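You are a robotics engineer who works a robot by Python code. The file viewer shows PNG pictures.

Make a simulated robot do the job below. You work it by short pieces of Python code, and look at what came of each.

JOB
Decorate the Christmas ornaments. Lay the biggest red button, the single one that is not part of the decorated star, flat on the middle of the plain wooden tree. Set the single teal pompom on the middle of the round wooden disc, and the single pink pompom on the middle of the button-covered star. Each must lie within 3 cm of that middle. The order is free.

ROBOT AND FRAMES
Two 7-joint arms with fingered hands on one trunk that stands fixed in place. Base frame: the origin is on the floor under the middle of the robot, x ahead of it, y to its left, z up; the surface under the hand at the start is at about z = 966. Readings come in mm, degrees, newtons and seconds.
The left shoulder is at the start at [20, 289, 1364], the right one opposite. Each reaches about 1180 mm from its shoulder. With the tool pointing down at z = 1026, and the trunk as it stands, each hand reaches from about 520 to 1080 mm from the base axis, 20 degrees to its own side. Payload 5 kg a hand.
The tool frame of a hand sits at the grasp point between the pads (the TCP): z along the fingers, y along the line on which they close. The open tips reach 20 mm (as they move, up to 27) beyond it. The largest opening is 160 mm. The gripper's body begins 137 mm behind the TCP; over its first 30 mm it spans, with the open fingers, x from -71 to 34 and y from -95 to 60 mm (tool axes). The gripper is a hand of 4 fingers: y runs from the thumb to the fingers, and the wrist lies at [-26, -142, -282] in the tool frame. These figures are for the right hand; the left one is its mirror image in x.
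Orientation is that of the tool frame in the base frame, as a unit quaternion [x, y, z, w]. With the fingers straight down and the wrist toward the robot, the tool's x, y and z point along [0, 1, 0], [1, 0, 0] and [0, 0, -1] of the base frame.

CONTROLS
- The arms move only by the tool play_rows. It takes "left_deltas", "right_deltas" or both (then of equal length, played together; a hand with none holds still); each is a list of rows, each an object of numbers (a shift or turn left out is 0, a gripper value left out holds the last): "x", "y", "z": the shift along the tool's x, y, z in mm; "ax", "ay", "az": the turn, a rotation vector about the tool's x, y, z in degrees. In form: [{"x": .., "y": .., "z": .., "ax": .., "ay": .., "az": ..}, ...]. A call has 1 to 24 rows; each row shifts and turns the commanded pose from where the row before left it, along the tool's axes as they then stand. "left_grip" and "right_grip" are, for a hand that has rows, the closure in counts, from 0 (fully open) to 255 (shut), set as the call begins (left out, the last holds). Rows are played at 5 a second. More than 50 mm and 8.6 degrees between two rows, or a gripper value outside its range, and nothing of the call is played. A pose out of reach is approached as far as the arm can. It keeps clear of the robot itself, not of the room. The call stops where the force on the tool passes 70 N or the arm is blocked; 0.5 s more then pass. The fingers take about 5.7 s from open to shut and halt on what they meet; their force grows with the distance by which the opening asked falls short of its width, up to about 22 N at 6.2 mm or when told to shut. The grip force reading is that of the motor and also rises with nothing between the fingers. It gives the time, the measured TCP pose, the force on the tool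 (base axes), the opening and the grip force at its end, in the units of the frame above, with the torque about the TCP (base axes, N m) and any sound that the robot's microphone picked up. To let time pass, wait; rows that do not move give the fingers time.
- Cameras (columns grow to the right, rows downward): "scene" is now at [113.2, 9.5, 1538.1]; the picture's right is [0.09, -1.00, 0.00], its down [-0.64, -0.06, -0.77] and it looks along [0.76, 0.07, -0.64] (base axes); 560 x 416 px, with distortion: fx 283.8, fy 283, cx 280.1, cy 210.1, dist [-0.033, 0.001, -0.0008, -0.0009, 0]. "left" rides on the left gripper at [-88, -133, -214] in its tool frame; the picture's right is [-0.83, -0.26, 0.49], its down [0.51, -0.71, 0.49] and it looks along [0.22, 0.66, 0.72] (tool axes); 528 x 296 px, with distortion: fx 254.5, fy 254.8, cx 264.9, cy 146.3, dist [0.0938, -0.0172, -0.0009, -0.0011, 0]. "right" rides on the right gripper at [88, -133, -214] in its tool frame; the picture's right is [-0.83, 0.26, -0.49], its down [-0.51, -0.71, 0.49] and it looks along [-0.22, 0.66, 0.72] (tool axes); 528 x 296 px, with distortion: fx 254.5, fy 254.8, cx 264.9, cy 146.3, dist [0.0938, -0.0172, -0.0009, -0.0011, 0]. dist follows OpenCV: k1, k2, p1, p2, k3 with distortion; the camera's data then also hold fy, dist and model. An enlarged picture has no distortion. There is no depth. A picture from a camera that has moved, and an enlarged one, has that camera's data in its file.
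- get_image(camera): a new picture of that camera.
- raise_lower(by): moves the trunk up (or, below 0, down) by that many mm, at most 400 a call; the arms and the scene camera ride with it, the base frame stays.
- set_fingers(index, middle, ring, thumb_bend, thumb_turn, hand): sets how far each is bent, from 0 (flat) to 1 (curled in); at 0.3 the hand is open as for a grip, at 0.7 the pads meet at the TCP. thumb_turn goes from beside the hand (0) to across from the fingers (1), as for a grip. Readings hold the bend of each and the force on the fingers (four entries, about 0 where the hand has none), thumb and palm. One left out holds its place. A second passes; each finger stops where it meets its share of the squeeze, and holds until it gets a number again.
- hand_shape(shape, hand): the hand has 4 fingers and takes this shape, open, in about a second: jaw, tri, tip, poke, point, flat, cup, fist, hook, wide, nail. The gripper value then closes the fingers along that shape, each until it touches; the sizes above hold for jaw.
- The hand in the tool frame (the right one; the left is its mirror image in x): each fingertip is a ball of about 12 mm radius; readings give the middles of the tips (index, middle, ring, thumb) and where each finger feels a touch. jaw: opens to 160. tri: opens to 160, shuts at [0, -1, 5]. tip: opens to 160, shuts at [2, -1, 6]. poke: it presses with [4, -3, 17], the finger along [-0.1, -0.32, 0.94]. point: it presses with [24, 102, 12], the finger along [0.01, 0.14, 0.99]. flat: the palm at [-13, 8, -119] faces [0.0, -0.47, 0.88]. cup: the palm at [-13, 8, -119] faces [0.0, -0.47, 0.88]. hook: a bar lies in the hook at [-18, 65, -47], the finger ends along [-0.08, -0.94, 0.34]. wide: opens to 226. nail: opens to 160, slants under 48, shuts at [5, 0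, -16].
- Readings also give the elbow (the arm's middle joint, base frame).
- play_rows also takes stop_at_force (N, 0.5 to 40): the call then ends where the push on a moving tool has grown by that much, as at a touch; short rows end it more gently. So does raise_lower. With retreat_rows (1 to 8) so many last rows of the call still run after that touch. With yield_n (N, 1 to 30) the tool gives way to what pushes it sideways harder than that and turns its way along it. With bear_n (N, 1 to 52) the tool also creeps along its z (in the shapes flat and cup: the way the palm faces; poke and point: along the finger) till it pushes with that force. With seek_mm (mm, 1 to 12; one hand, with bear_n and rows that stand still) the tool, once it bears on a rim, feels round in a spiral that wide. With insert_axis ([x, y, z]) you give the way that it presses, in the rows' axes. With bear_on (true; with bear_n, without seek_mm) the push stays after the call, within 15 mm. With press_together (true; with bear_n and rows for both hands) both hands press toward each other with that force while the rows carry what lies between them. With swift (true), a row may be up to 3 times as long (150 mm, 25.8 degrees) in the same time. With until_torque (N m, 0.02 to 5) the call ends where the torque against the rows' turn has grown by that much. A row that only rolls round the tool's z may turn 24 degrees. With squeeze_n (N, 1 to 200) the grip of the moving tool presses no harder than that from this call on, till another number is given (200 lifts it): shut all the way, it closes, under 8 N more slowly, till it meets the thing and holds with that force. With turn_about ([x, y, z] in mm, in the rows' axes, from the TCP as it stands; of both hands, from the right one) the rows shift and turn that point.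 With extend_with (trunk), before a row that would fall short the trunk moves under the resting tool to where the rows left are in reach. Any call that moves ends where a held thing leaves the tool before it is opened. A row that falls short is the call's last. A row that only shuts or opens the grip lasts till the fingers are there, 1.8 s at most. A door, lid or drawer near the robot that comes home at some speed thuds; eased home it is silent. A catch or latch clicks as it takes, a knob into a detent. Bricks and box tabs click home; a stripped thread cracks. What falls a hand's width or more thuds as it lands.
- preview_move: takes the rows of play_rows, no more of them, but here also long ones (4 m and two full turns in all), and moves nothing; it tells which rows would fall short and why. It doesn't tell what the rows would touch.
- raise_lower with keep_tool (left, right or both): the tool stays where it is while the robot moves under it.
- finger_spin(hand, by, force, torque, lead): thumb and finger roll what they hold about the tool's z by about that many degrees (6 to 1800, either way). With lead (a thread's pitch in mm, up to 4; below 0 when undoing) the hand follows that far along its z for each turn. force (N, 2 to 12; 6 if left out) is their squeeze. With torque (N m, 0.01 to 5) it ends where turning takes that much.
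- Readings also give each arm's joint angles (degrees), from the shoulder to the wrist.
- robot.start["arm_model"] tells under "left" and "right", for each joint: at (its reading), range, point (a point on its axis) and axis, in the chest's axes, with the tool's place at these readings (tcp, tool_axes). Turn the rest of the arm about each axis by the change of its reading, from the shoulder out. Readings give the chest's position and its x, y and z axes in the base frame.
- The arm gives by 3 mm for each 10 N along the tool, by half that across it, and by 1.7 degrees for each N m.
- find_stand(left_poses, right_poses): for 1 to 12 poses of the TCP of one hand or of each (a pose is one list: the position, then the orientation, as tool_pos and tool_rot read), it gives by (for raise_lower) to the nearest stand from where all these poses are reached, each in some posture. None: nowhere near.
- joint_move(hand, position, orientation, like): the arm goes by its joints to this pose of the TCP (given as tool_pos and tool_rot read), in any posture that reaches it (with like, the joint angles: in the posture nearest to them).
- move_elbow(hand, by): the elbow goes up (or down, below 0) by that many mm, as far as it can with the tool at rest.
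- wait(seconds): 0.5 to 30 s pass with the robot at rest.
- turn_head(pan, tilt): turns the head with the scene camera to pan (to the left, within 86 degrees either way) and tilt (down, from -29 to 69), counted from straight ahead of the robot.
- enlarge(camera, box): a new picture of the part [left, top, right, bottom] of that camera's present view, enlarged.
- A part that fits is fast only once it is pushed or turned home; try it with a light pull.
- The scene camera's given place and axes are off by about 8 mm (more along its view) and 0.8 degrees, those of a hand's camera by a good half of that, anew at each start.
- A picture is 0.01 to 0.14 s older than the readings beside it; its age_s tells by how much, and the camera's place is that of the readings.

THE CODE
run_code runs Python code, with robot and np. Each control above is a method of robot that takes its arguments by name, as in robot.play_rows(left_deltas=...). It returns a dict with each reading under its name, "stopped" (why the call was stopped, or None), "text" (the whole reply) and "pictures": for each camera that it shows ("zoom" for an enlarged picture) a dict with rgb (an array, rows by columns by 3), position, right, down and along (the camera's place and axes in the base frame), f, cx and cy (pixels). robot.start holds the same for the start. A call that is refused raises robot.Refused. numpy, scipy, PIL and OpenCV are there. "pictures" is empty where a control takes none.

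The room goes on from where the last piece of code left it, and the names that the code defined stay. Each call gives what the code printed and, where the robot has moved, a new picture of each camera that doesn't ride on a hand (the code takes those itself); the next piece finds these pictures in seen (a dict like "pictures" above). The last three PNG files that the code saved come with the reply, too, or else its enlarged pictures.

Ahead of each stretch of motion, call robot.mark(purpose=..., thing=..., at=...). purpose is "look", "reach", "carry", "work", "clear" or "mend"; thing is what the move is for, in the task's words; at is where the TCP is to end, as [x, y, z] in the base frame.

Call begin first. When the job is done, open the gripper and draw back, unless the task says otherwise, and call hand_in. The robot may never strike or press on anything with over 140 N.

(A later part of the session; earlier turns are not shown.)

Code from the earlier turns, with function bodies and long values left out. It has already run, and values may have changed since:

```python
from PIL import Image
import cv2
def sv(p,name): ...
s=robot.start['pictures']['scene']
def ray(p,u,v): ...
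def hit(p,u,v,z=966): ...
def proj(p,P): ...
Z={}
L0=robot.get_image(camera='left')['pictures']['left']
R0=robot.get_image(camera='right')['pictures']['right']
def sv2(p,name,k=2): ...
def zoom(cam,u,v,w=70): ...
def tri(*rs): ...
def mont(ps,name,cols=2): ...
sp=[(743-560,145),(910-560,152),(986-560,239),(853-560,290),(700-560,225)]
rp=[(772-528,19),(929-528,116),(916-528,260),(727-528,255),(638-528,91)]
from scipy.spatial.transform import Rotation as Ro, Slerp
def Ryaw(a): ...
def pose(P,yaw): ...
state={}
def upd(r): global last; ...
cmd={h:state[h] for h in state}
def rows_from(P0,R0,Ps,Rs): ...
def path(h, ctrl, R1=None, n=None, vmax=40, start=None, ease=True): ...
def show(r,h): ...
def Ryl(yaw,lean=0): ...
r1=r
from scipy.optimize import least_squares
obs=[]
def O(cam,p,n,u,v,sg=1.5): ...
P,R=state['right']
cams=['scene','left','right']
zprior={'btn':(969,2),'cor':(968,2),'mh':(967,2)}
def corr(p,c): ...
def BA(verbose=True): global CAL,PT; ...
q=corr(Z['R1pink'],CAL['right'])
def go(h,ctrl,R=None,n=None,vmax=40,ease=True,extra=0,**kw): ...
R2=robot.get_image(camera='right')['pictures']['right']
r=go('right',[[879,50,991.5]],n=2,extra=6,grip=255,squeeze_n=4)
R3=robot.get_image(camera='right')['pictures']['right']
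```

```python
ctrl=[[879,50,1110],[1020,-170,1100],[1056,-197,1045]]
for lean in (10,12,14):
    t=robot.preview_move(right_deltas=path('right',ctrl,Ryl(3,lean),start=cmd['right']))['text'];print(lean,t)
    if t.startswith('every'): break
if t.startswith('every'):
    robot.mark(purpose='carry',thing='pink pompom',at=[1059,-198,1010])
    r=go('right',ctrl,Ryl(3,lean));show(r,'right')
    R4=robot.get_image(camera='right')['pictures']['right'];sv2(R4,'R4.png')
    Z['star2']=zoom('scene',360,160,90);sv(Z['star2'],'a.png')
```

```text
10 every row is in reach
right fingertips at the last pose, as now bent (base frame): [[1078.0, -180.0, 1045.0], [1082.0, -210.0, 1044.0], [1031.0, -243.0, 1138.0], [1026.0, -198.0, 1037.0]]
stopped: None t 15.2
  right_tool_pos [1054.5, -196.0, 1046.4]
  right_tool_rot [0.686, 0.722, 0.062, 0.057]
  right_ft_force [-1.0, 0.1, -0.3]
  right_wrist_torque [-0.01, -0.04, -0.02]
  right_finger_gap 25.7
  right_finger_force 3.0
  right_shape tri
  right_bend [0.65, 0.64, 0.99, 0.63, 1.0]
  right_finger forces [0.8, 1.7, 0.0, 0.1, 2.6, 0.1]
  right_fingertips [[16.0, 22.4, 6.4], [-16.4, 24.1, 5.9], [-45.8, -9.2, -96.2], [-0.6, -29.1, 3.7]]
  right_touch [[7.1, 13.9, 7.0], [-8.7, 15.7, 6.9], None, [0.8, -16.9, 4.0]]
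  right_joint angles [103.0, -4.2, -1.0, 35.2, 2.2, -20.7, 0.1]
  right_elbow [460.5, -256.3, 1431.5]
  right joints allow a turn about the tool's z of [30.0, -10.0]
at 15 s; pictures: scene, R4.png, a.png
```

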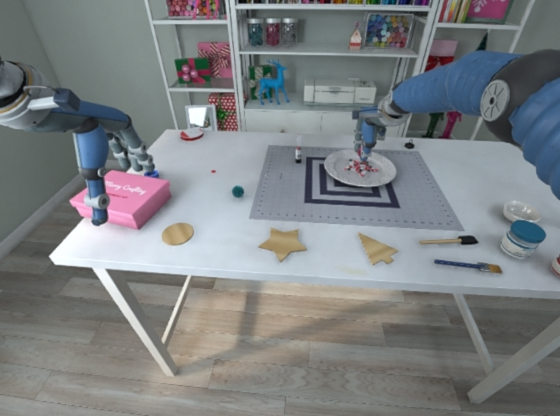

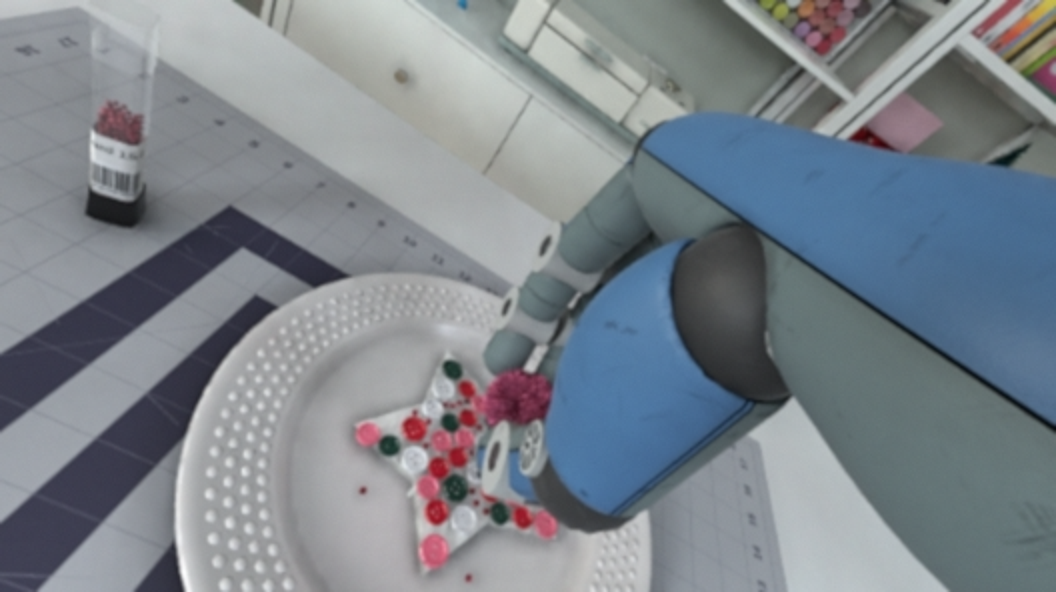

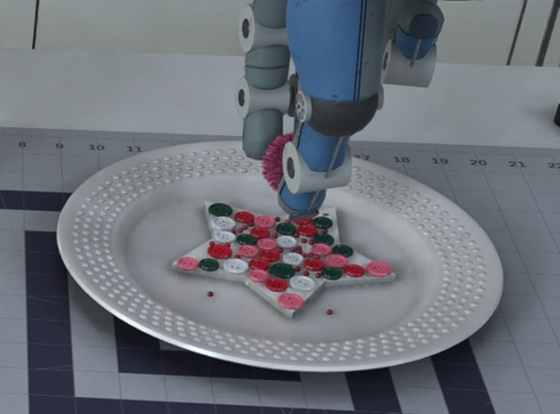

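```python
Z['R4star']=zoom('right',228,234,220);sv2(Z['R4star'],'a.png')
q=corr(Z['R4star'],CAL['right'])
for n in('s0','s2','s3','s4','b1','b2'):print(n,proj(q,PT[n])*2)
print('pink',proj(corr(Z['star2'],CAL['scene']),state['right'][0]+state['right'][1]@[0,-1,5.5]))
Z['Rstar3']=corr(Z['Rstar'],CAL['right'])
im=cv2.resize(Z['Rstar']['rgb'],None,fx=2,fy=2,interpolation=cv2.INTER_CUBIC)
c=np.mean([PT[f's{i}'] for i in range(5)],0)
cv2.circle(im,tuple((proj(Z['Rstar3'],c)*2).astype(int).tolist()),5,(0,0,255),2);Image.fromarray(im).save('b.png')
```

```text
s0 [496.   14.5]
s2 [763.3 459.5]
s3 [446.  540.5]
s4 [277.3 186.4]
b1 [299.7 345. ]
b2 [553.8 551.3]
pink [295.4 165.5]
at 15 s; pictures: a.png, b.png
```

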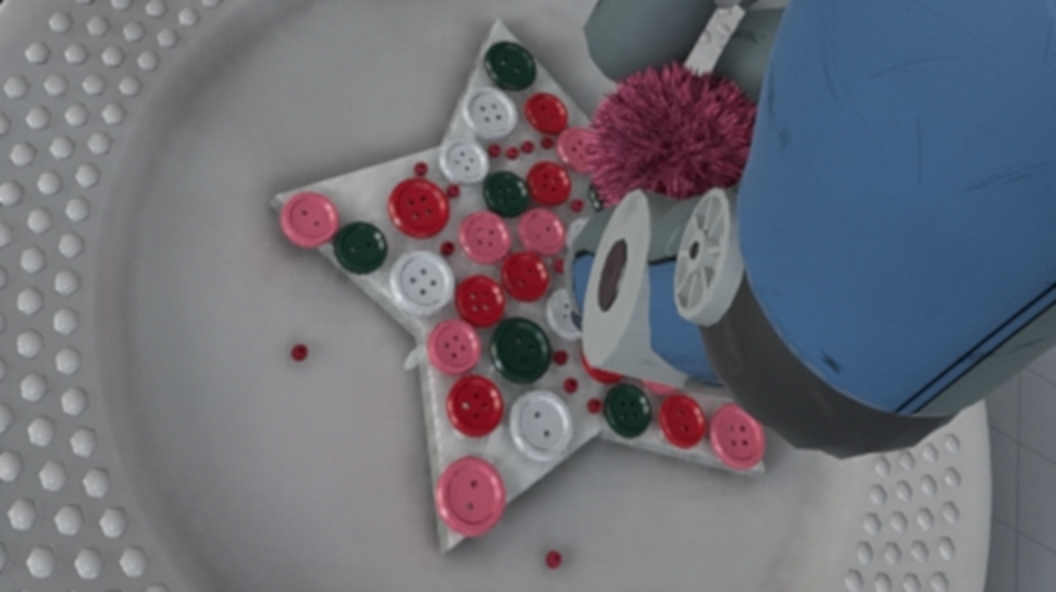

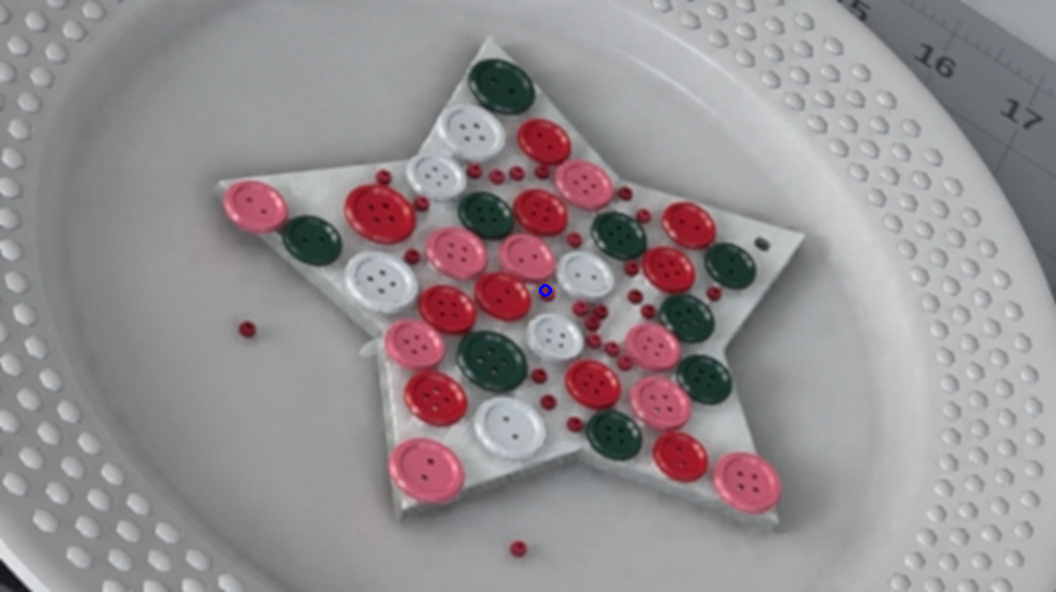

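```python
for n,(u,v) in dict(s0=(498,19),s2=(764,468),s3=(445,549),s4=(275,194),b1=(299,352),b2=(553,559)).items(): O('right',Z['R4star'],n,u/2,v/2,1)
BA(False)
starC=np.mean([PT[f's{i}'] for i in range(5)],0);print(starC,PT['btn'],PT['teal'],PT['mh'])
Rr=cmd['right'][1]
ball=starC+[0,0,3+19.5]
tgt=ball-Rr@[0,-1,5.5];print(tgt)
robot.mark(purpose='carry',thing='pink pompom',at=tgt.tolist())
r=go('right',[tgt+[0,0,15],tgt+[0.5,0,-3]],n=8,extra=2,stop_at_force=2.0);show(r,'right')
Z['t']=zoom('right',250,200,220);Z['star2']=zoom('scene',360,160,70);mont([Z['t'],Z['star2']],'a.png')
```

```text
rms 0.42410957692174744 max 1.9491767538363494 56 50
scene [-4.93, -0.37, -0.8, 0.07, -0.29, 0.24]
left [-3.52, -1.36, 3.19, 0.13, -0.45, 0.06]
right [5.85, 2.24, -0.25, -0.21, 0.29, 0.54]
[1057.7 -197.9  979.6] [999.3 350.4 968.4] [854.4 225.6 987.1] [987.2 149.6 967.9]
[1057.7 -197.9 1007.7]
stopped: stopped in row 9 (right hand): the force on the tool changed by as much as was asked; the commanded pose now lies on the row's line, as far along as the tool got t 17.8
  right_tool_pos [1056.8, -196.4, 1007.8]
  right_tool_rot [0.686, 0.723, 0.063, 0.058]
  right_ft_force [0.2, -0.1, 0.3]
  right_wrist_torque [0.02, 0.0, -0.01]
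  right_finger_gap 25.9
  right_finger_force 2.6
  right_shape tri
  right_bend [0.65, 0.64, 0.99, 0.63, 1.0]
  right_finger forces [0.7, 1.8, 0.1, 0.0, 3.7, 0.0]
  right_fingertips [[16.0, 22.4, 6.4], [-16.4, 24.1, 5.9], [-45.8, -9.2, -96.2], [0.1, -28.3, 3.5]]
  right_touch [[6.6, 13.6, 7.0], [-9.3, 15.2, 6.7], None, [1.0, -20.5, 6.4]]
  right_joint angles [98.9, -4.1, -1.1, 32.0, 2.1, -19.4, 0.0]
  right_elbow [465.5, -260.4, 1397.1]
  right joints allow a turn about the tool's z of [30.0, -10.0]
tile 560 414
at 18 s; pictures: scene, a.png
```

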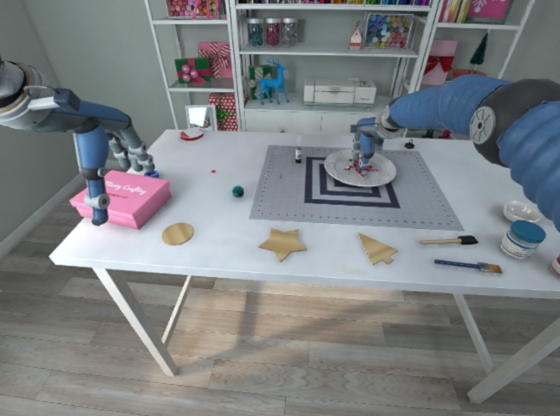

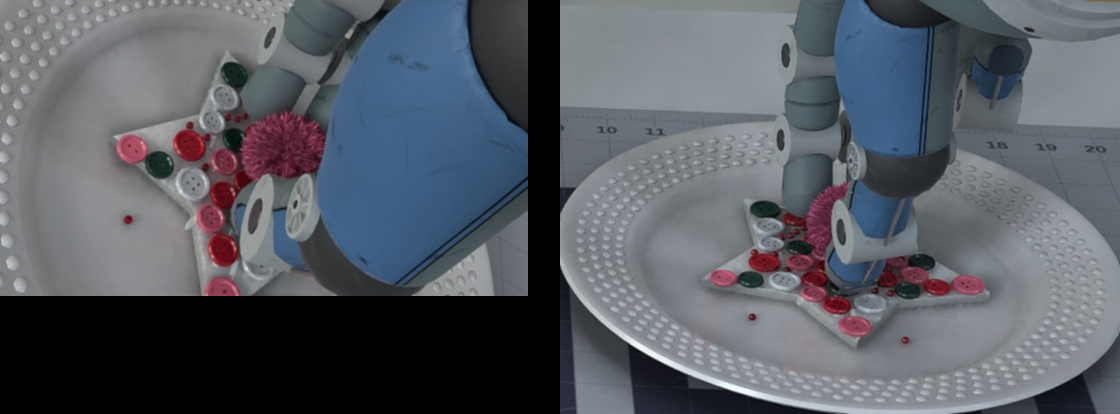

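```python
robot.mark(purpose='clear',thing='pink pompom',at=[820,-430,1200])
P=cmd['right'][0].copy()
r=go('right',[P+[0,0,3]],n=2,extra=2,grip=172);show(r,'right')
Z['t']=zoom('right',250,200,220);Z['star2']=zoom('scene',360,160,70);mont([Z['t'],Z['star2']],'a.png')
```

```text
stopped: None t 19.4
  right_tool_pos [1057.1, -196.0, 1010.8]
  right_tool_rot [0.686, 0.723, 0.063, 0.059]
  right_ft_force [0.1, 0.5, 0.2]
  right_mean force [0.19, 0.19, -0.02]
  right_wrist_torque [0.0, -0.02, 0.01]
  right_finger_gap 51.2
  right_finger_force 0.1
  right_shape tri
  right_bend [0.57, 0.57, 0.95, 0.57, 1.0]
  right_finger forces [0.0, 0.0, 0.1, 0.0, 0.0, 0.0]
  right_fingertips [[15.0, 38.1, 6.3], [-16.6, 38.0, 5.6], [-45.2, -11.3, -87.5], [-1.1, -39.0, 5.5]]
  right_joint angles [99.2, -4.1, -1.1, 32.2, 2.1, -19.5, 0.0]
  right_elbow [466.3, -257.3, 1402.2]
  right joints allow a turn about the tool's z of [30.0, -10.0]
tile 560 414
at 20 s; pictures: scene, a.png
```

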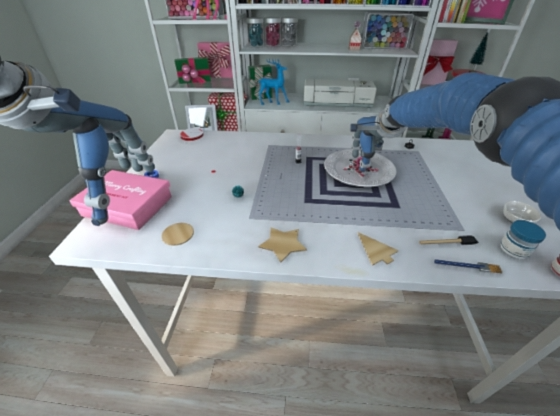

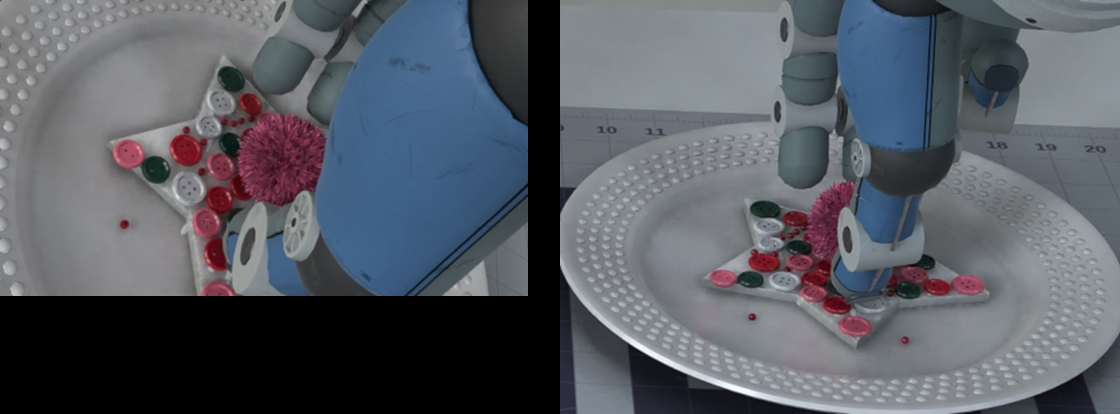

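```python
P,R=cmd['right']
cr=[P-R[:,2]*110,[1010,-215,1200],[790,-430,1210]];Rr=Ryl(-5,0)
cl=[[800,250,1190],[854,226,1065]];Rl=Ryl(0,0)
rr=path('right',cr,Rr,n=17,start=cmd['right']);rl=path('left',cl,Rl,n=17,start=cmd['left'])
t=robot.preview_move(right_deltas=rr,left_deltas=rl)['text'];print(t)
if t.startswith('every'):
    robot.mark(purpose='reach',thing='teal pompom',at=[854,226,991])
    upd(robot.hand_shape(shape='tri',hand='left'))
    r=upd(robot.play_rows(right_deltas=rr,left_deltas=rl,left_grip=140))
    cmd['right']=(np.array(cr[-1],float),Rr);cmd['left']=(np.array(cl[-1],float),Rl)
    show(r,'left');print(r['right_tool_pos']);rL1=r
    L1=robot.get_image(camera='left')['pictures']['left'];sv2(L1,'L1.png')
    Z['star3']=zoom('scene',360,165,70);sv(Z['star3'],'a.png')
```

```text
every row is in reach
left fingertips at the last pose, as now bent (base frame): [[943.0, 214.0, 1061.0], [944.0, 244.0, 1060.0], [945.0, 273.0, 1066.0], [759.0, 225.0, 1063.0]]
right fingertips at the last pose, as now bent (base frame): [[827.0, -419.0, 1203.0], [825.0, -449.0, 1203.0], [773.0, -474.0, 1296.0], [749.0, -428.0, 1204.0]]
stopped: None t 25.2
  left_tool_pos [852.5, 223.8, 1066.2]
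  left_tool_rot [0.707, 0.707, -0.001, 0.0]
  left_ft_force [0.9, -0.2, -0.4]
  left_wrist_torque [-0.04, -0.02, 0.03]
  left_finger_gap 72.7
  left_finger_force 0.1
  left_shape tri
  left_bend [0.52, 0.52, 0.95, 0.52, 1.0]
  left_finger forces [0.1, 0.0, 0.0, 0.0, 0.0, 0.0]
  left_fingertips [[-16.3, 48.1, 5.5], [15.9, 48.2, 6.3], [44.6, -10.5, -86.8], [0.6, -49.9, 5.2]]
  left_joint angles [130.0, -4.1, -0.1, 85.4, 2.6, -7.2, 1.5]
  left_elbow [382.2, 257.4, 1626.8]
  left joints allow a turn about the tool's z of [90.0, -20.0]
[788.6, -430.5, 1209.5]
at 25 s; pictures: scene, L1.png, a.png
```

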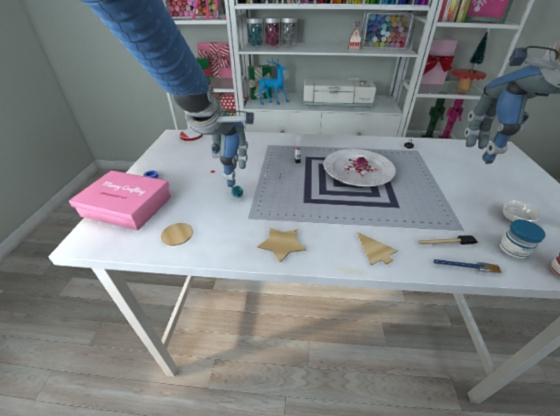

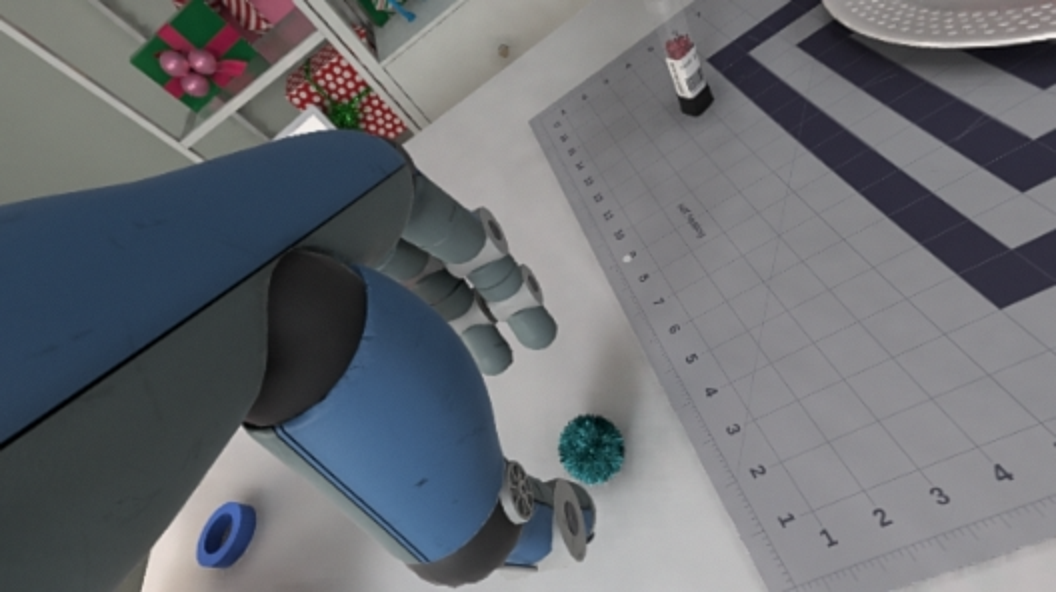

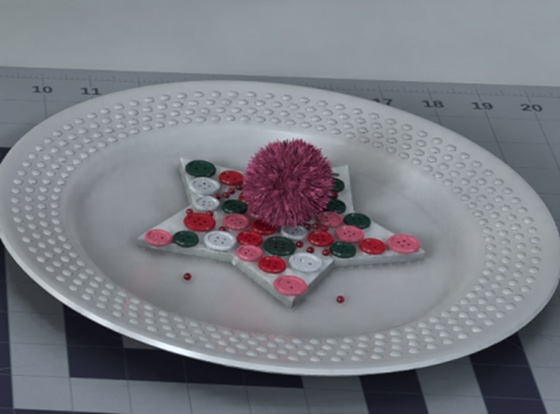

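```python
print('pink now',hit(corr(Z['star3'],CAL['scene']),289,183,1002),starC)
Z['L1a']=zoom('left',282,158,140);Z['L1b']=zoom('left',296,224,88);mont([Z['L1a'],Z['L1b']],'a.png')
P,R=state['left'];q=corr(Z['L1a'],CAL['left'])
for t in rL1['left_fingertips'][:2]: print(proj(q,P+R@np.array(t)))
print(proj(q,PT['mh']),proj(corr(Z['L1b'],CAL['left']),PT['teal'])+[528,0])
```

```text
pink now [1055.2 -200.2 1002. ] [1057.7 -197.9  979.6]
tile 528 296
[218.4 162.4]
[132.1 214.9]
[387.1  38.1] [792.1 150.1]
at 25 s; pictures: a.png
```

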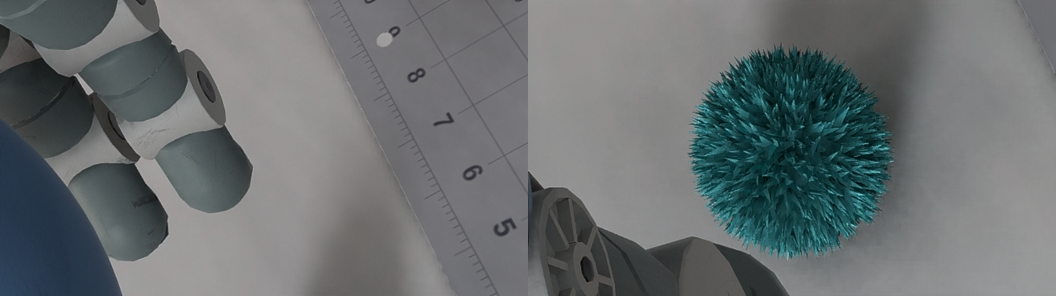

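```python
O('left',Z['L1a'],P+R@np.array(rL1['left_fingertips'][0]),212,173,5);O('left',Z['L1a'],P+R@np.array(rL1['left_fingertips'][1]),128,223,5)
O('left',Z['L1a'],'mh',385,40);O('left',Z['L1b'],'teal',791-528,152,3)
BA(False);print(PT['teal'],PT['btn'],PT['disc'])
x,y,_=PT['teal']
robot.mark(purpose='reach',thing='teal pompom',at=[x,y,991])
r=go('left',[[x+1,y+1,1030],[x+1,y+1,990]],n=6);print(r['stopped'],r['left_tool_pos'],r['left_finger forces'])
if r['stopped'] is None and max(r['left_finger forces'])<0.6:
    r=go('left',[[x+1,y+1,990]],n=1,extra=3,grip=255,squeeze_n=4)
show(r,'left');zt=r['left_tool_pos'][2]
L2=robot.get_image(camera='left')['pictures']['left'];sv2(L2,'L2.png')
```

```text
rms 0.44253673322656395 max 2.148920507103918 60 54
scene [-4.24, -0.91, 0.65, 0.06, -0.28, 0.3]
left [-2.0, -3.4, 3.95, 0.07, -0.52, 0.12]
right [6.45, 2.44, 0.89, -0.2, 0.3, 0.56]
[855.2 224.6 987.2] [999.8 349.2 968.6] [659.7 359.9 974.4]
None [854.2, 223.7, 990.4] [0.0, 0.1, 0.0, 0.0, 0.0, 0.0]
stopped: None t 29.6
  left_tool_pos [854.3, 223.7, 990.3]
  left_tool_rot [0.707, 0.707, -0.001, 0.0]
  left_ft_force [0.3, -0.1, -0.5]
  left_mean force [-0.07, -0.01, 0.05]
  left_wrist_torque [0.0, -0.03, 0.03]
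  left_finger_gap 28.5
  left_finger_force 3.4
  left_shape tri
  left_bend [0.63, 0.64, 0.99, 0.63, 1.0]
  left_finger forces [0.2, 1.6, 0.1, 0.1, 1.8, 0.1]
  left_fingertips [[-15.1, 27.2, 6.0], [15.8, 25.3, 6.0], [44.4, -9.2, -96.8], [-0.6, -27.6, 5.3]]
  left_touch [[-11.1, 16.5, 4.9], [10.3, 15.4, 6.0], None, [-2.2, -16.1, 4.8]]
  left_joint angles [123.0, -4.3, -0.4, 83.6, 2.7, -2.0, 1.7]
  left_elbow [413.8, 255.1, 1580.2]
  left joints allow a turn about the tool's z of [80.0, -20.0]
at 30 s; pictures: scene, L2.png
```

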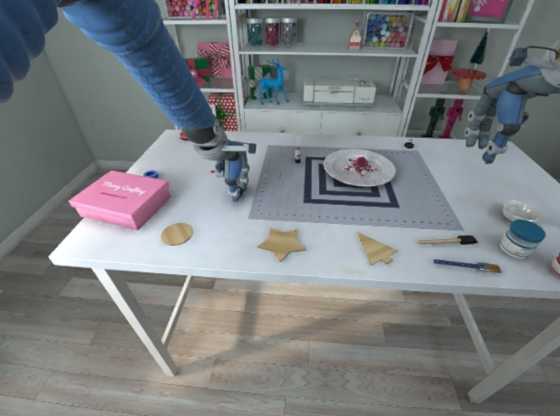

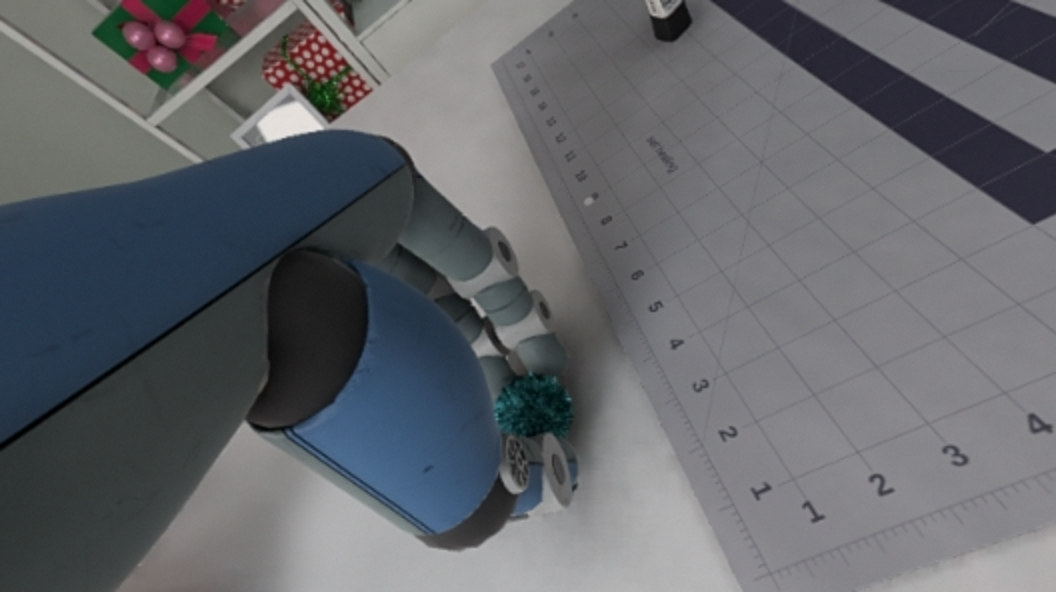

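```python
Z['L2a']=zoom('left',294,101,88)
sc=corr(s,CAL['scene']);print('box',hit(sc,138,228),hit(sc,170,198))
robot.mark(purpose='carry',thing='teal pompom',at=[660,360,996])
r=go('left',[[855,226,1075],[660,360,1095],[661,361,1020]]);show(r,'left')
L3=robot.get_image(camera='left')['pictures']['left'];sv2(L3,'L3.png')
Z['L3disc']=zoom('left',290,215,200);Z['L3btn']=zoom('left',*proj(corr(L3,CAL['left']),PT['btn']),88)
mont([Z['L3disc'],Z['L3btn'],Z['L2a']],'a.png')
print(proj(corr(Z['L3disc'],CAL['left']),PT['dhole']),proj(corr(Z['L3disc'],CAL['left']),PT['disc']),proj(corr(Z['L3btn'],CAL['left']),PT['btn']))
```

```text
box [679.7 491.5 966. ] [829.9 452.7 966. ]
stopped: stopped in row 11 (left hand): the held thing left the tool; the commanded pose is now the measured one t 32.2
  left_tool_pos [658.9, 360.4, 1021.0]
  left_tool_rot [0.707, 0.707, -0.001, 0.0]
  left_ft_force [-0.1, 0.0, 0.4]
  left_wrist_torque [-0.01, 0.02, 0.0]
  left_finger_gap 17.4
  left_finger_force 0.1
  left_shape tri
  left_bend [0.64, 0.66, 0.95, 0.65, 1.0]
  left_finger forces [0.0, 0.0, 0.0, 0.1, 0.0, 0.0]
  left_fingertips [[-15.2, 22.3, 6.3], [15.4, 18.1, 7.3], [44.8, -11.1, -87.1], [0.3, -23.9, 5.4]]
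  left_joint angles [140.7, 13.3, -4.9, 118.6, -7.0, 15.7, -7.2]
  left_elbow [323.2, 396.1, 1682.3]
  left joints allow a turn about the tool's z of [210.0, -40.0]
tile 528 296
[288.3  79.9] [254.4 160.2] [260.9 146.5]
at 33 s; pictures: scene, L3.png, a.png
```

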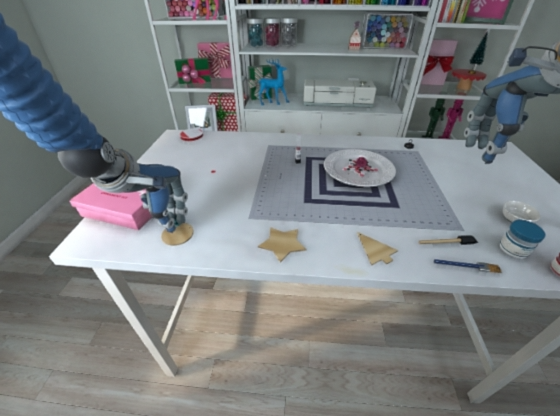

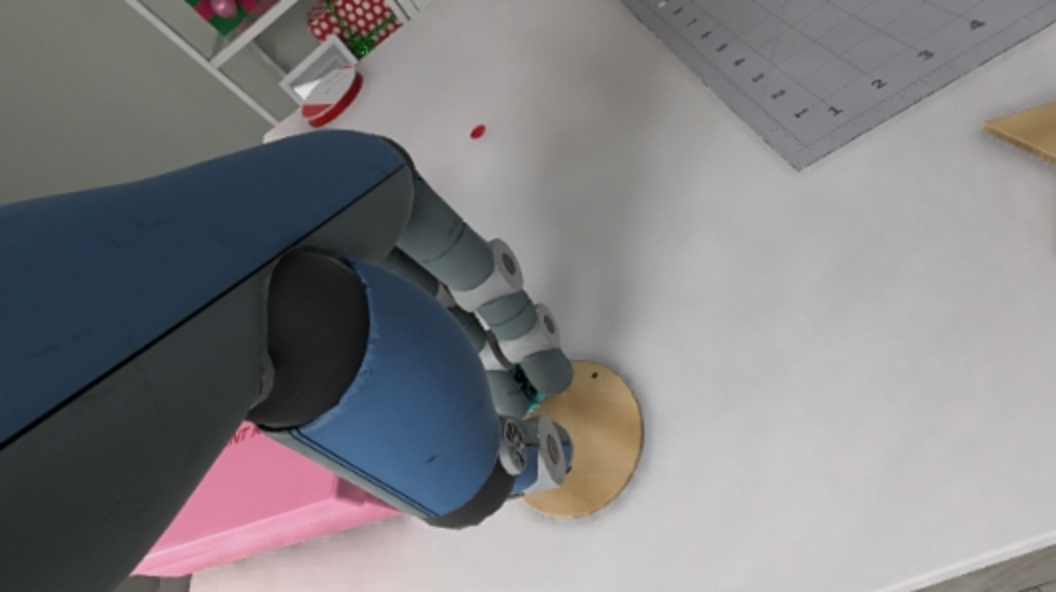

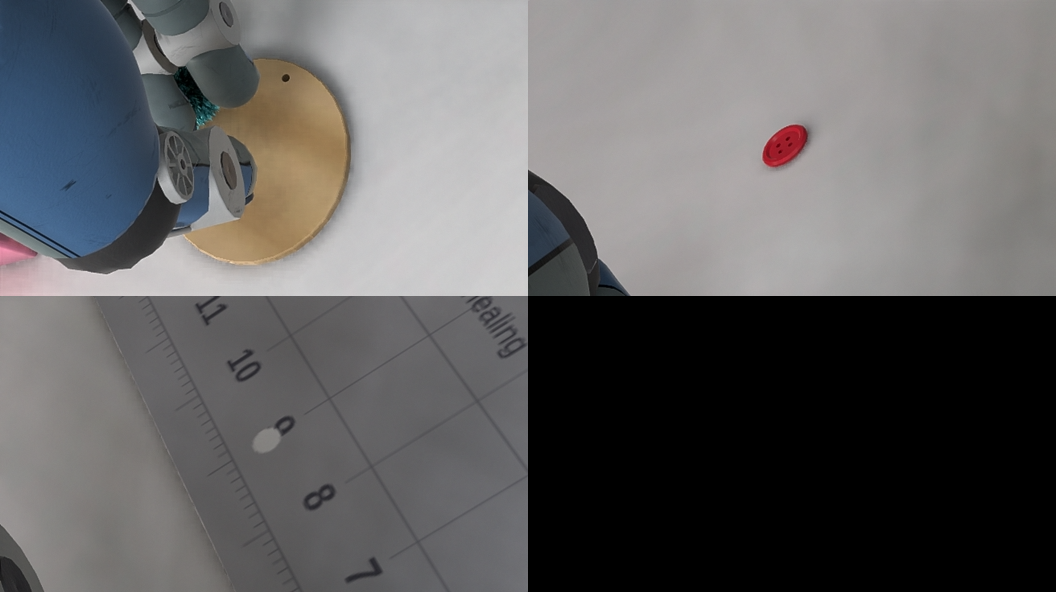

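```python
print(r['text'])
Z['t1']=zoom('scene',175,222,70);Z['t2']=zoom('left',265,192,88)
mont([Z['t1'],Z['t2']],'a.png')
print(hit(corr(Z['L3disc'],CAL['left']),185,92,990))
```

```text
time_s: 32.2
left_tool_pos: [658.9, 360.4, 1021.0]
left_tool_rot: [0.707, 0.707, -0.001, 0.0]
left_ft_force: [-0.1, 0.0, 0.4]
left_wrist_torque: [-0.01, 0.02, 0.0]
left_finger_gap: 17.4
left_finger_force: 0.1
left_shape: tri
left_bend: [0.64, 0.66, 0.95, 0.65, 1.0]
left_finger forces: [0.0, 0.0, 0.0, 0.1, 0.0, 0.0]
left_fingertips: [[-15.2, 22.3, 6.3], [15.4, 18.1, 7.3], [44.8, -11.1, -87.1], [0.3, -23.9, 5.4]]
left_joint angles: [140.7, 13.3, -4.9, 118.6, -7.0, 15.7, -7.2]
left_elbow: [323.2, 396.1, 1682.3]
right_tool_pos: [788.3, -428.4, 1210.7]
right_tool_rot: [0.737, 0.675, 0.002, 0.003]
right_ft_force: [-0.2, 0.2, -0.4]
right_wrist_torque: [0.03, -0.01, 0.03]
right_finger_gap: 51.3
right_finger_force: 0.0
right_shape: tri
right_bend: [0.57, 0.57, 0.95, 0.57, 1.0]
right_finger forces: [0.0, 0.1, 0.1, 0.0, 0.0, 0.1]
right_fingertips: [[15.0, 38.1, 6.3], [-16.6, 38.0, 5.6], [-45.2, -11.3, -87.5], [-1.1, -39.0, 5.5]]
right_joint angles: [147.7, 12.5, -7.0, 92.7, -2.2, -16.1, -8.0]
right_elbow: [281.9, -389.4, 1714.8]
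left joints allow a turn about the tool's z of: [210.0, -40.0]
trunk travel left (down, up): [-366.0, 324.0]
chest position: [12.0, 0.2, 1363.1]
chest axes: [[1.0, 0.0001, -0.0079], [-0.0001, 1.0, 0.0002], [0.0079, -0.0002, 1.0]]
head pan, tilt: [5.1, 39.5]
stopped in row 11 (left hand): the held thing left the tool; the commanded pose is now the measured one
tile 560 414
[696.8 375.3 990. ]
at 33 s; pictures: a.png
```

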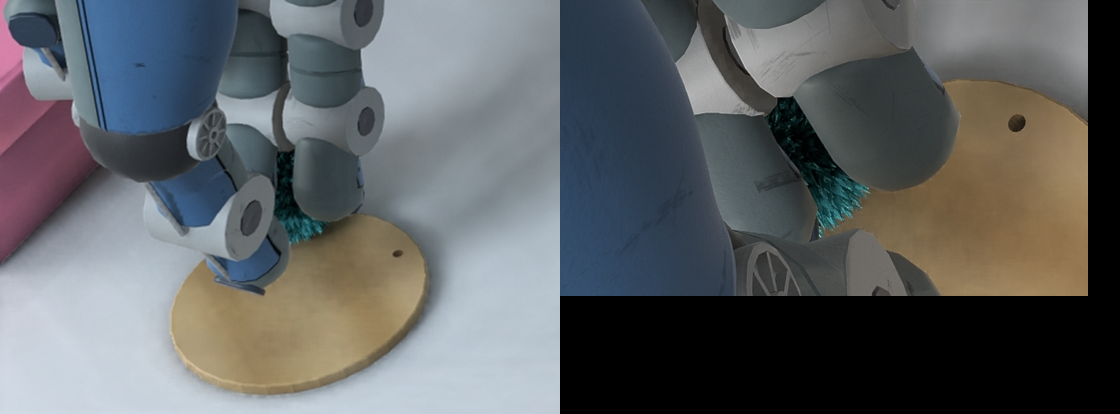

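```python
O('left',Z['L3disc'],'dhole',285.5,78,1);O('left',Z['L3btn'],'btn',784.5-528,145.5);O('left',Z['L2a'],'mh',266,441-296)
BA(False);print(PT['disc'],PT['dhole'],PT['btn'],PT['mh'])
rs=[ray(corr(Z['t1'],CAL['scene']),*a) for a in[(295,243),(312,238),(325,228)]]+[ray(corr(Z['t2'],CAL['left']),*a) for a in[(308,190),(290,215),(262,232)]]
for z in(986,991):
    so=least_squares(lambda x:[np.linalg.norm(np.cross(np.r_[x,z]-o,d))-21.5 for o,d in rs],[700,380]);print(z,so.x,so.fun)
x,y=so.x
robot.mark(purpose='mend',thing='teal pompom',at=[x,y,996])
r=go('left',[[659,360,1040],[664,363,1047]],n=3)
r=go('left',[[x-10,y-4,1056],[x,y,1050]],n=7,grip=145);show(r,'left')
Z['t1']=zoom('scene',175,222,70);Z['t2']=zoom('left',285,210,160)
mont([Z['t1'],Z['t2']],'a.png')
```

```text
rms 0.5430328075466251 max 2.2462095710375958 62 57
scene [-4.26, -1.18, 0.96, 0.06, -0.3, 0.33]
left [-0.77, -3.66, 3.49, 0.06, -0.67, 0.24]
right [6.14, 2.22, 0.55, -0.19, 0.29, 0.56]
[659.3 359.9 975.4] [688.  333.5 972.6] [999.2 349.3 969.7] [988.3 150.  966.7]
986 [704.7 380. ] [-0.6 -0.2 -0.4  0.7  0.5 -0.3]
991 [701.7 376.2] [ 0.6  0.5 -0.3 -0.3 -0.  -0.3]
stopped: None t 36.4
  left_tool_pos [701.1, 375.3, 1049.6]
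  left_tool_rot [0.707, 0.707, -0.002, 0.0]
  left_ft_force [0.2, 0.7, 1.0]
  left_wrist_torque [0.0, 0.01, -0.01]
  left_finger_gap 67.6
  left_finger_force 0.1
  left_shape tri
  left_bend [0.53, 0.53, 0.95, 0.53, 1.0]
  left_finger forces [0.0, 0.0, 0.0, 0.0, 0.0, 0.1]
  left_fingertips [[-16.7, 47.1, 7.2], [15.2, 47.1, 5.3], [45.0, -10.9, -86.9], [0.0, -48.4, 5.8]]
  left_joint angles [141.3, 14.3, -4.5, 111.5, -7.6, 7.9, -7.4]
  left_elbow [318.1, 402.3, 1680.8]
  left joints allow a turn about the tool's z of [190.0, -40.0]
tile 560 414
at 36 s; pictures: scene, a.png
```

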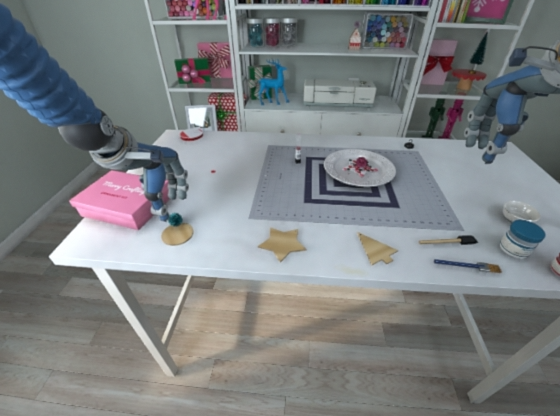

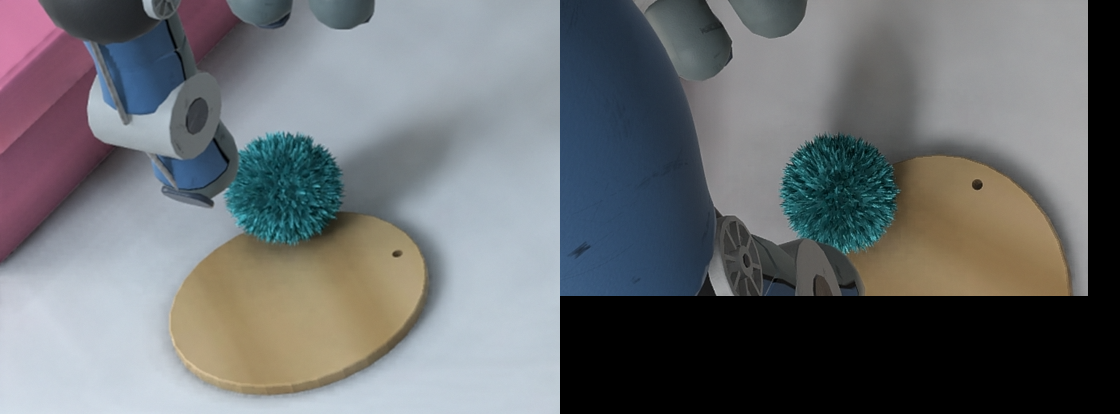

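```python
O('left',Z['t2'],'dhole',977-560,185,1);O('scene',Z['t1'],'dhole',397.5,253.5)
BA(False)
a=corr(Z['t1'],CAL['scene']);b=corr(Z['t2'],CAL['left'])
print(tri(ray(a,285,188),ray(b,839-560,193)))
for z in(986,991): print(hit(a,285,188,z),hit(b,279,193,z))
zd=PT['dhole'][2];print(PT['dhole'])
def circ(p,pts,z):
    X=np.array([hit(p,*q,z)[:2] for q in pts]);so=least_squares(lambda c:np.linalg.norm(X-c[:2],axis=1)-c[2],np.r_[X.mean(0),40]);return so.x,np.abs(so.fun).max()
for z in (971,zd):
    print(circ(corr(Z['L3disc'],CAL['left']),[(270,58),(320,80),(349,148),(322,228),(245,263),(195,244)],z))
    print(circ(a,[(345,212),(405,228),(427,265),(380,348),(270,385),(190,360),(171,318),(235,238)],z))
```

```text
rms 0.5741080443717322 max 2.058437148254901 65 59
scene [-4.48, -3.01, 0.97, -0.04, -0.29, 0.39]
left [-1.11, -3.39, 4.01, 0.11, -0.59, 0.21]
right [6.18, 2.3, 0.67, -0.2, 0.28, 0.57]
(array([696.6, 373.6, 994.9]), [0.4, 0.4])
[705.9 379.9 986. ] [700.9 376.1 986. ]
[700.6 376.6 991. ] [698.6 374.5 991. ]
[685.4 332.  976.3]
(array([664.8, 361.1,  44.5]), np.float64(0.6735121346923307))
(array([666.3, 362.4,  44.7]), np.float64(0.6641239963845535))
(array([662.1, 359.3,  43.6]), np.float64(0.6598989530697708))
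(array([661.2, 359.1,  44.3]), np.float64(0.6578853235315307))
at 36 s; pictures: none, as the robot has not moved
```

```python
robot.mark(purpose='mend',thing='teal pompom',at=[698,375,999])
r=go('left',[[698.5,375.3,1020],[698.5,375.3,999]],n=5);print(r['stopped'],r['left_tool_pos'],r['left_finger forces'])
if r['stopped'] is None and max(r['left_finger forces'])<0.6:
    r=go('left',[[698.5,375.3,999]],n=1,extra=5,grip=255,squeeze_n=5)
show(r,'left')
Z['t1']=zoom('scene',175,222,70);Z['t2']=zoom('left',285,210,160)
mont([Z['t1'],Z['t2']],'a.png')
```

```text
None [698.9, 373.7, 999.0] [0.1, 0.1, 0.0, 0.0, 0.0, 0.0]
stopped: None t 40.5
  left_tool_pos [698.6, 373.6, 999.0]
  left_tool_rot [0.707, 0.707, -0.001, 0.0]
  left_ft_force [0.3, 0.2, 0.0]
  left_mean force [-0.16, 0.02, 0.12]
  left_wrist_torque [0.03, -0.03, -0.01]
  left_finger_gap 27.7
  left_finger_force 3.6
  left_shape tri
  left_bend [0.65, 0.63, 0.99, 0.62, 1.0]
  left_finger forces [1.1, 0.9, 0.0, 0.1, 2.4, 0.0]
  left_fingertips [[-14.7, 21.7, 6.6], [14.7, 26.9, 5.8], [44.4, -9.3, -96.2], [0.3, -30.0, 3.8]]
  left_touch [[-7.1, 14.1, 7.4], [11.6, 16.1, 9.6], None, [0.0, -16.8, 3.3]]
  left_joint angles [135.7, 14.7, -3.9, 111.2, -7.7, 13.2, -7.5]
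  left_elbow [348.0, 403.2, 1646.5]
  left joints allow a turn about the tool's z of [190.0, -40.0]
tile 560 414
at 41 s; pictures: scene, a.png
```

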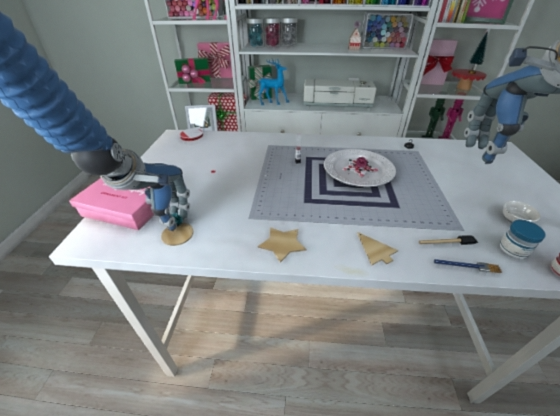

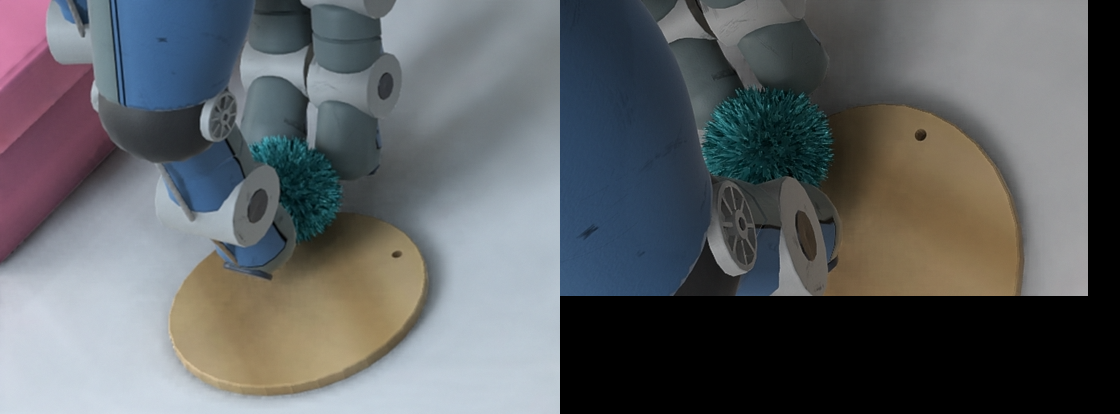

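```python
robot.mark(purpose='carry',thing='teal pompom',at=[663,359,999])
r=go('left',[[698,375,1014],[663,359.5,1016],[663,359.5,998.5]],n=6);show(r,'left')
if r['stopped'] is None:
    robot.mark(purpose='clear',thing='teal pompom',at=[690,358,1060])
    r=go('left',[[663,359.5,998.5]],n=1,extra=1,grip=168);show(r,'left')
Z['t1']=zoom('scene',175,222,70);Z['t2']=zoom('left',285,210,160)
mont([Z['t1'],Z['t2']],'a.png')
```

```text
stopped: None t 42.3
  left_tool_pos [661.9, 358.4, 999.7]
  left_tool_rot [0.707, 0.707, -0.001, 0.0]
  left_ft_force [-0.1, 0.1, -0.2]
  left_wrist_torque [0.0, -0.01, -0.01]
  left_finger_gap 28.2
  left_finger_force 3.7
  left_shape tri
  left_bend [0.66, 0.64, 1.0, 0.62, 1.0]
  left_finger forces [1.5, 1.5, 0.1, 0.1, 3.2, 0.1]
  left_fingertips [[-16.2, 21.2, 5.8], [14.5, 26.6, 5.1], [45.6, -8.0, -99.8], [-0.5, -28.4, 4.3]]
  left_touch [[-8.5, 13.2, 6.5], [11.5, 16.0, 7.3], None, [0.0, -15.7, 4.5]]
  left_joint angles [137.7, 13.1, -4.4, 117.6, -6.7, 17.6, -7.2]
  left_elbow [337.8, 390.6, 1664.8]
  left joints allow a turn about the tool's z of [210.0, -40.0]
stopped: None t 43.8
  left_tool_pos [661.8, 358.4, 999.6]
  left_tool_rot [0.707, 0.707, -0.001, 0.0]
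  left_ft_force [-0.5, 0.3, -0.1]
  left_mean force [0.19, 0.01, 0.0]
  left_wrist_torque [0.02, 0.02, 0.01]
  left_finger_gap 55.0
  left_finger_force 0.1
  left_shape tri
  left_bend [0.57, 0.57, 0.95, 0.56, 1.0]
  left_finger forces [0.0, 0.0, 0.1, 0.0, 0.0, 0.0]
  left_fingertips [[-16.4, 39.5, 5.7], [15.5, 39.6, 6.0], [44.7, -10.8, -86.5], [0.2, -40.9, 3.8]]
  left_joint angles [137.7, 13.1, -4.4, 117.5, -6.7, 17.5, -7.2]
  left_elbow [337.8, 390.6, 1664.8]
  left joints allow a turn about the tool's z of [210.0, -40.0]
tile 560 414
at 44 s; pictures: scene, a.png
```

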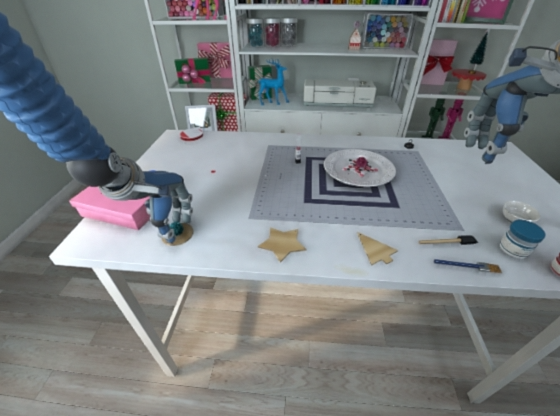

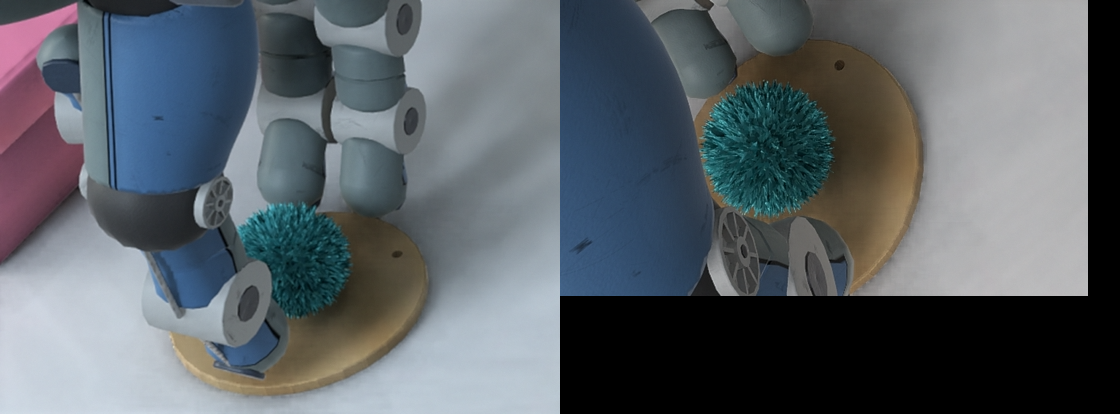

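```python
robot.mark(purpose='clear',thing='teal pompom',at=[700,358,1078])
r=go('left',[[663,359.5,1050],[663,359.5,1072],[700,358,1078]],n=6)
Rb=Ryl(10,0);B=PT['btn'].copy();print(B)
tb=B-Rb@[-5,0,0]
robot.mark(purpose='reach',thing='red button',at=[tb[0],tb[1],970])
r=upd(robot.hand_shape(shape='nail',hand='left'))
r=go('left',[[930,355,1085],[tb[0],tb[1],1050],[tb[0],tb[1],1000]],Rb,n=20,grip=207);show(r,'left')
Z['t1']=zoom('scene',213,165,70);Z['t2']=zoom('left',275,200,130);Z['t3']=zoom('scene',178,230,70)
mont([Z['t1'],Z['t2'],Z['t3']],'a.png')
```

```text
[998.9 349.  969.8]
stopped: None t 51.2
  left_tool_pos [998.9, 351.6, 998.5]
  left_tool_rot [0.645, 0.765, -0.001, 0.001]
  left_ft_force [0.0, 0.0, -0.2]
  left_wrist_torque [0.0, -0.03, 0.0]
  left_finger_gap 30.6
  left_finger_force 0.0
  left_shape nail
  left_bend [0.71, 0.93, 0.95, 0.46, 1.0]
  left_finger forces [0.1, 0.1, 0.0, 0.0, 0.0, 0.0]
  left_fingertips [[-5.4, 27.0, -15.2], [15.8, -6.1, -74.1], [44.7, -10.8, -86.5], [-2.9, -29.4, -17.4]]
  left_joint angles [104.9, 2.9, -5.6, 42.0, 1.3, -25.6, 6.2]
  left_elbow [458.2, 316.9, 1445.5]
  left joints allow a turn about the tool's z of [20.0, -30.0]
tile 560 414
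at 51 s; pictures: scene, a.png
```

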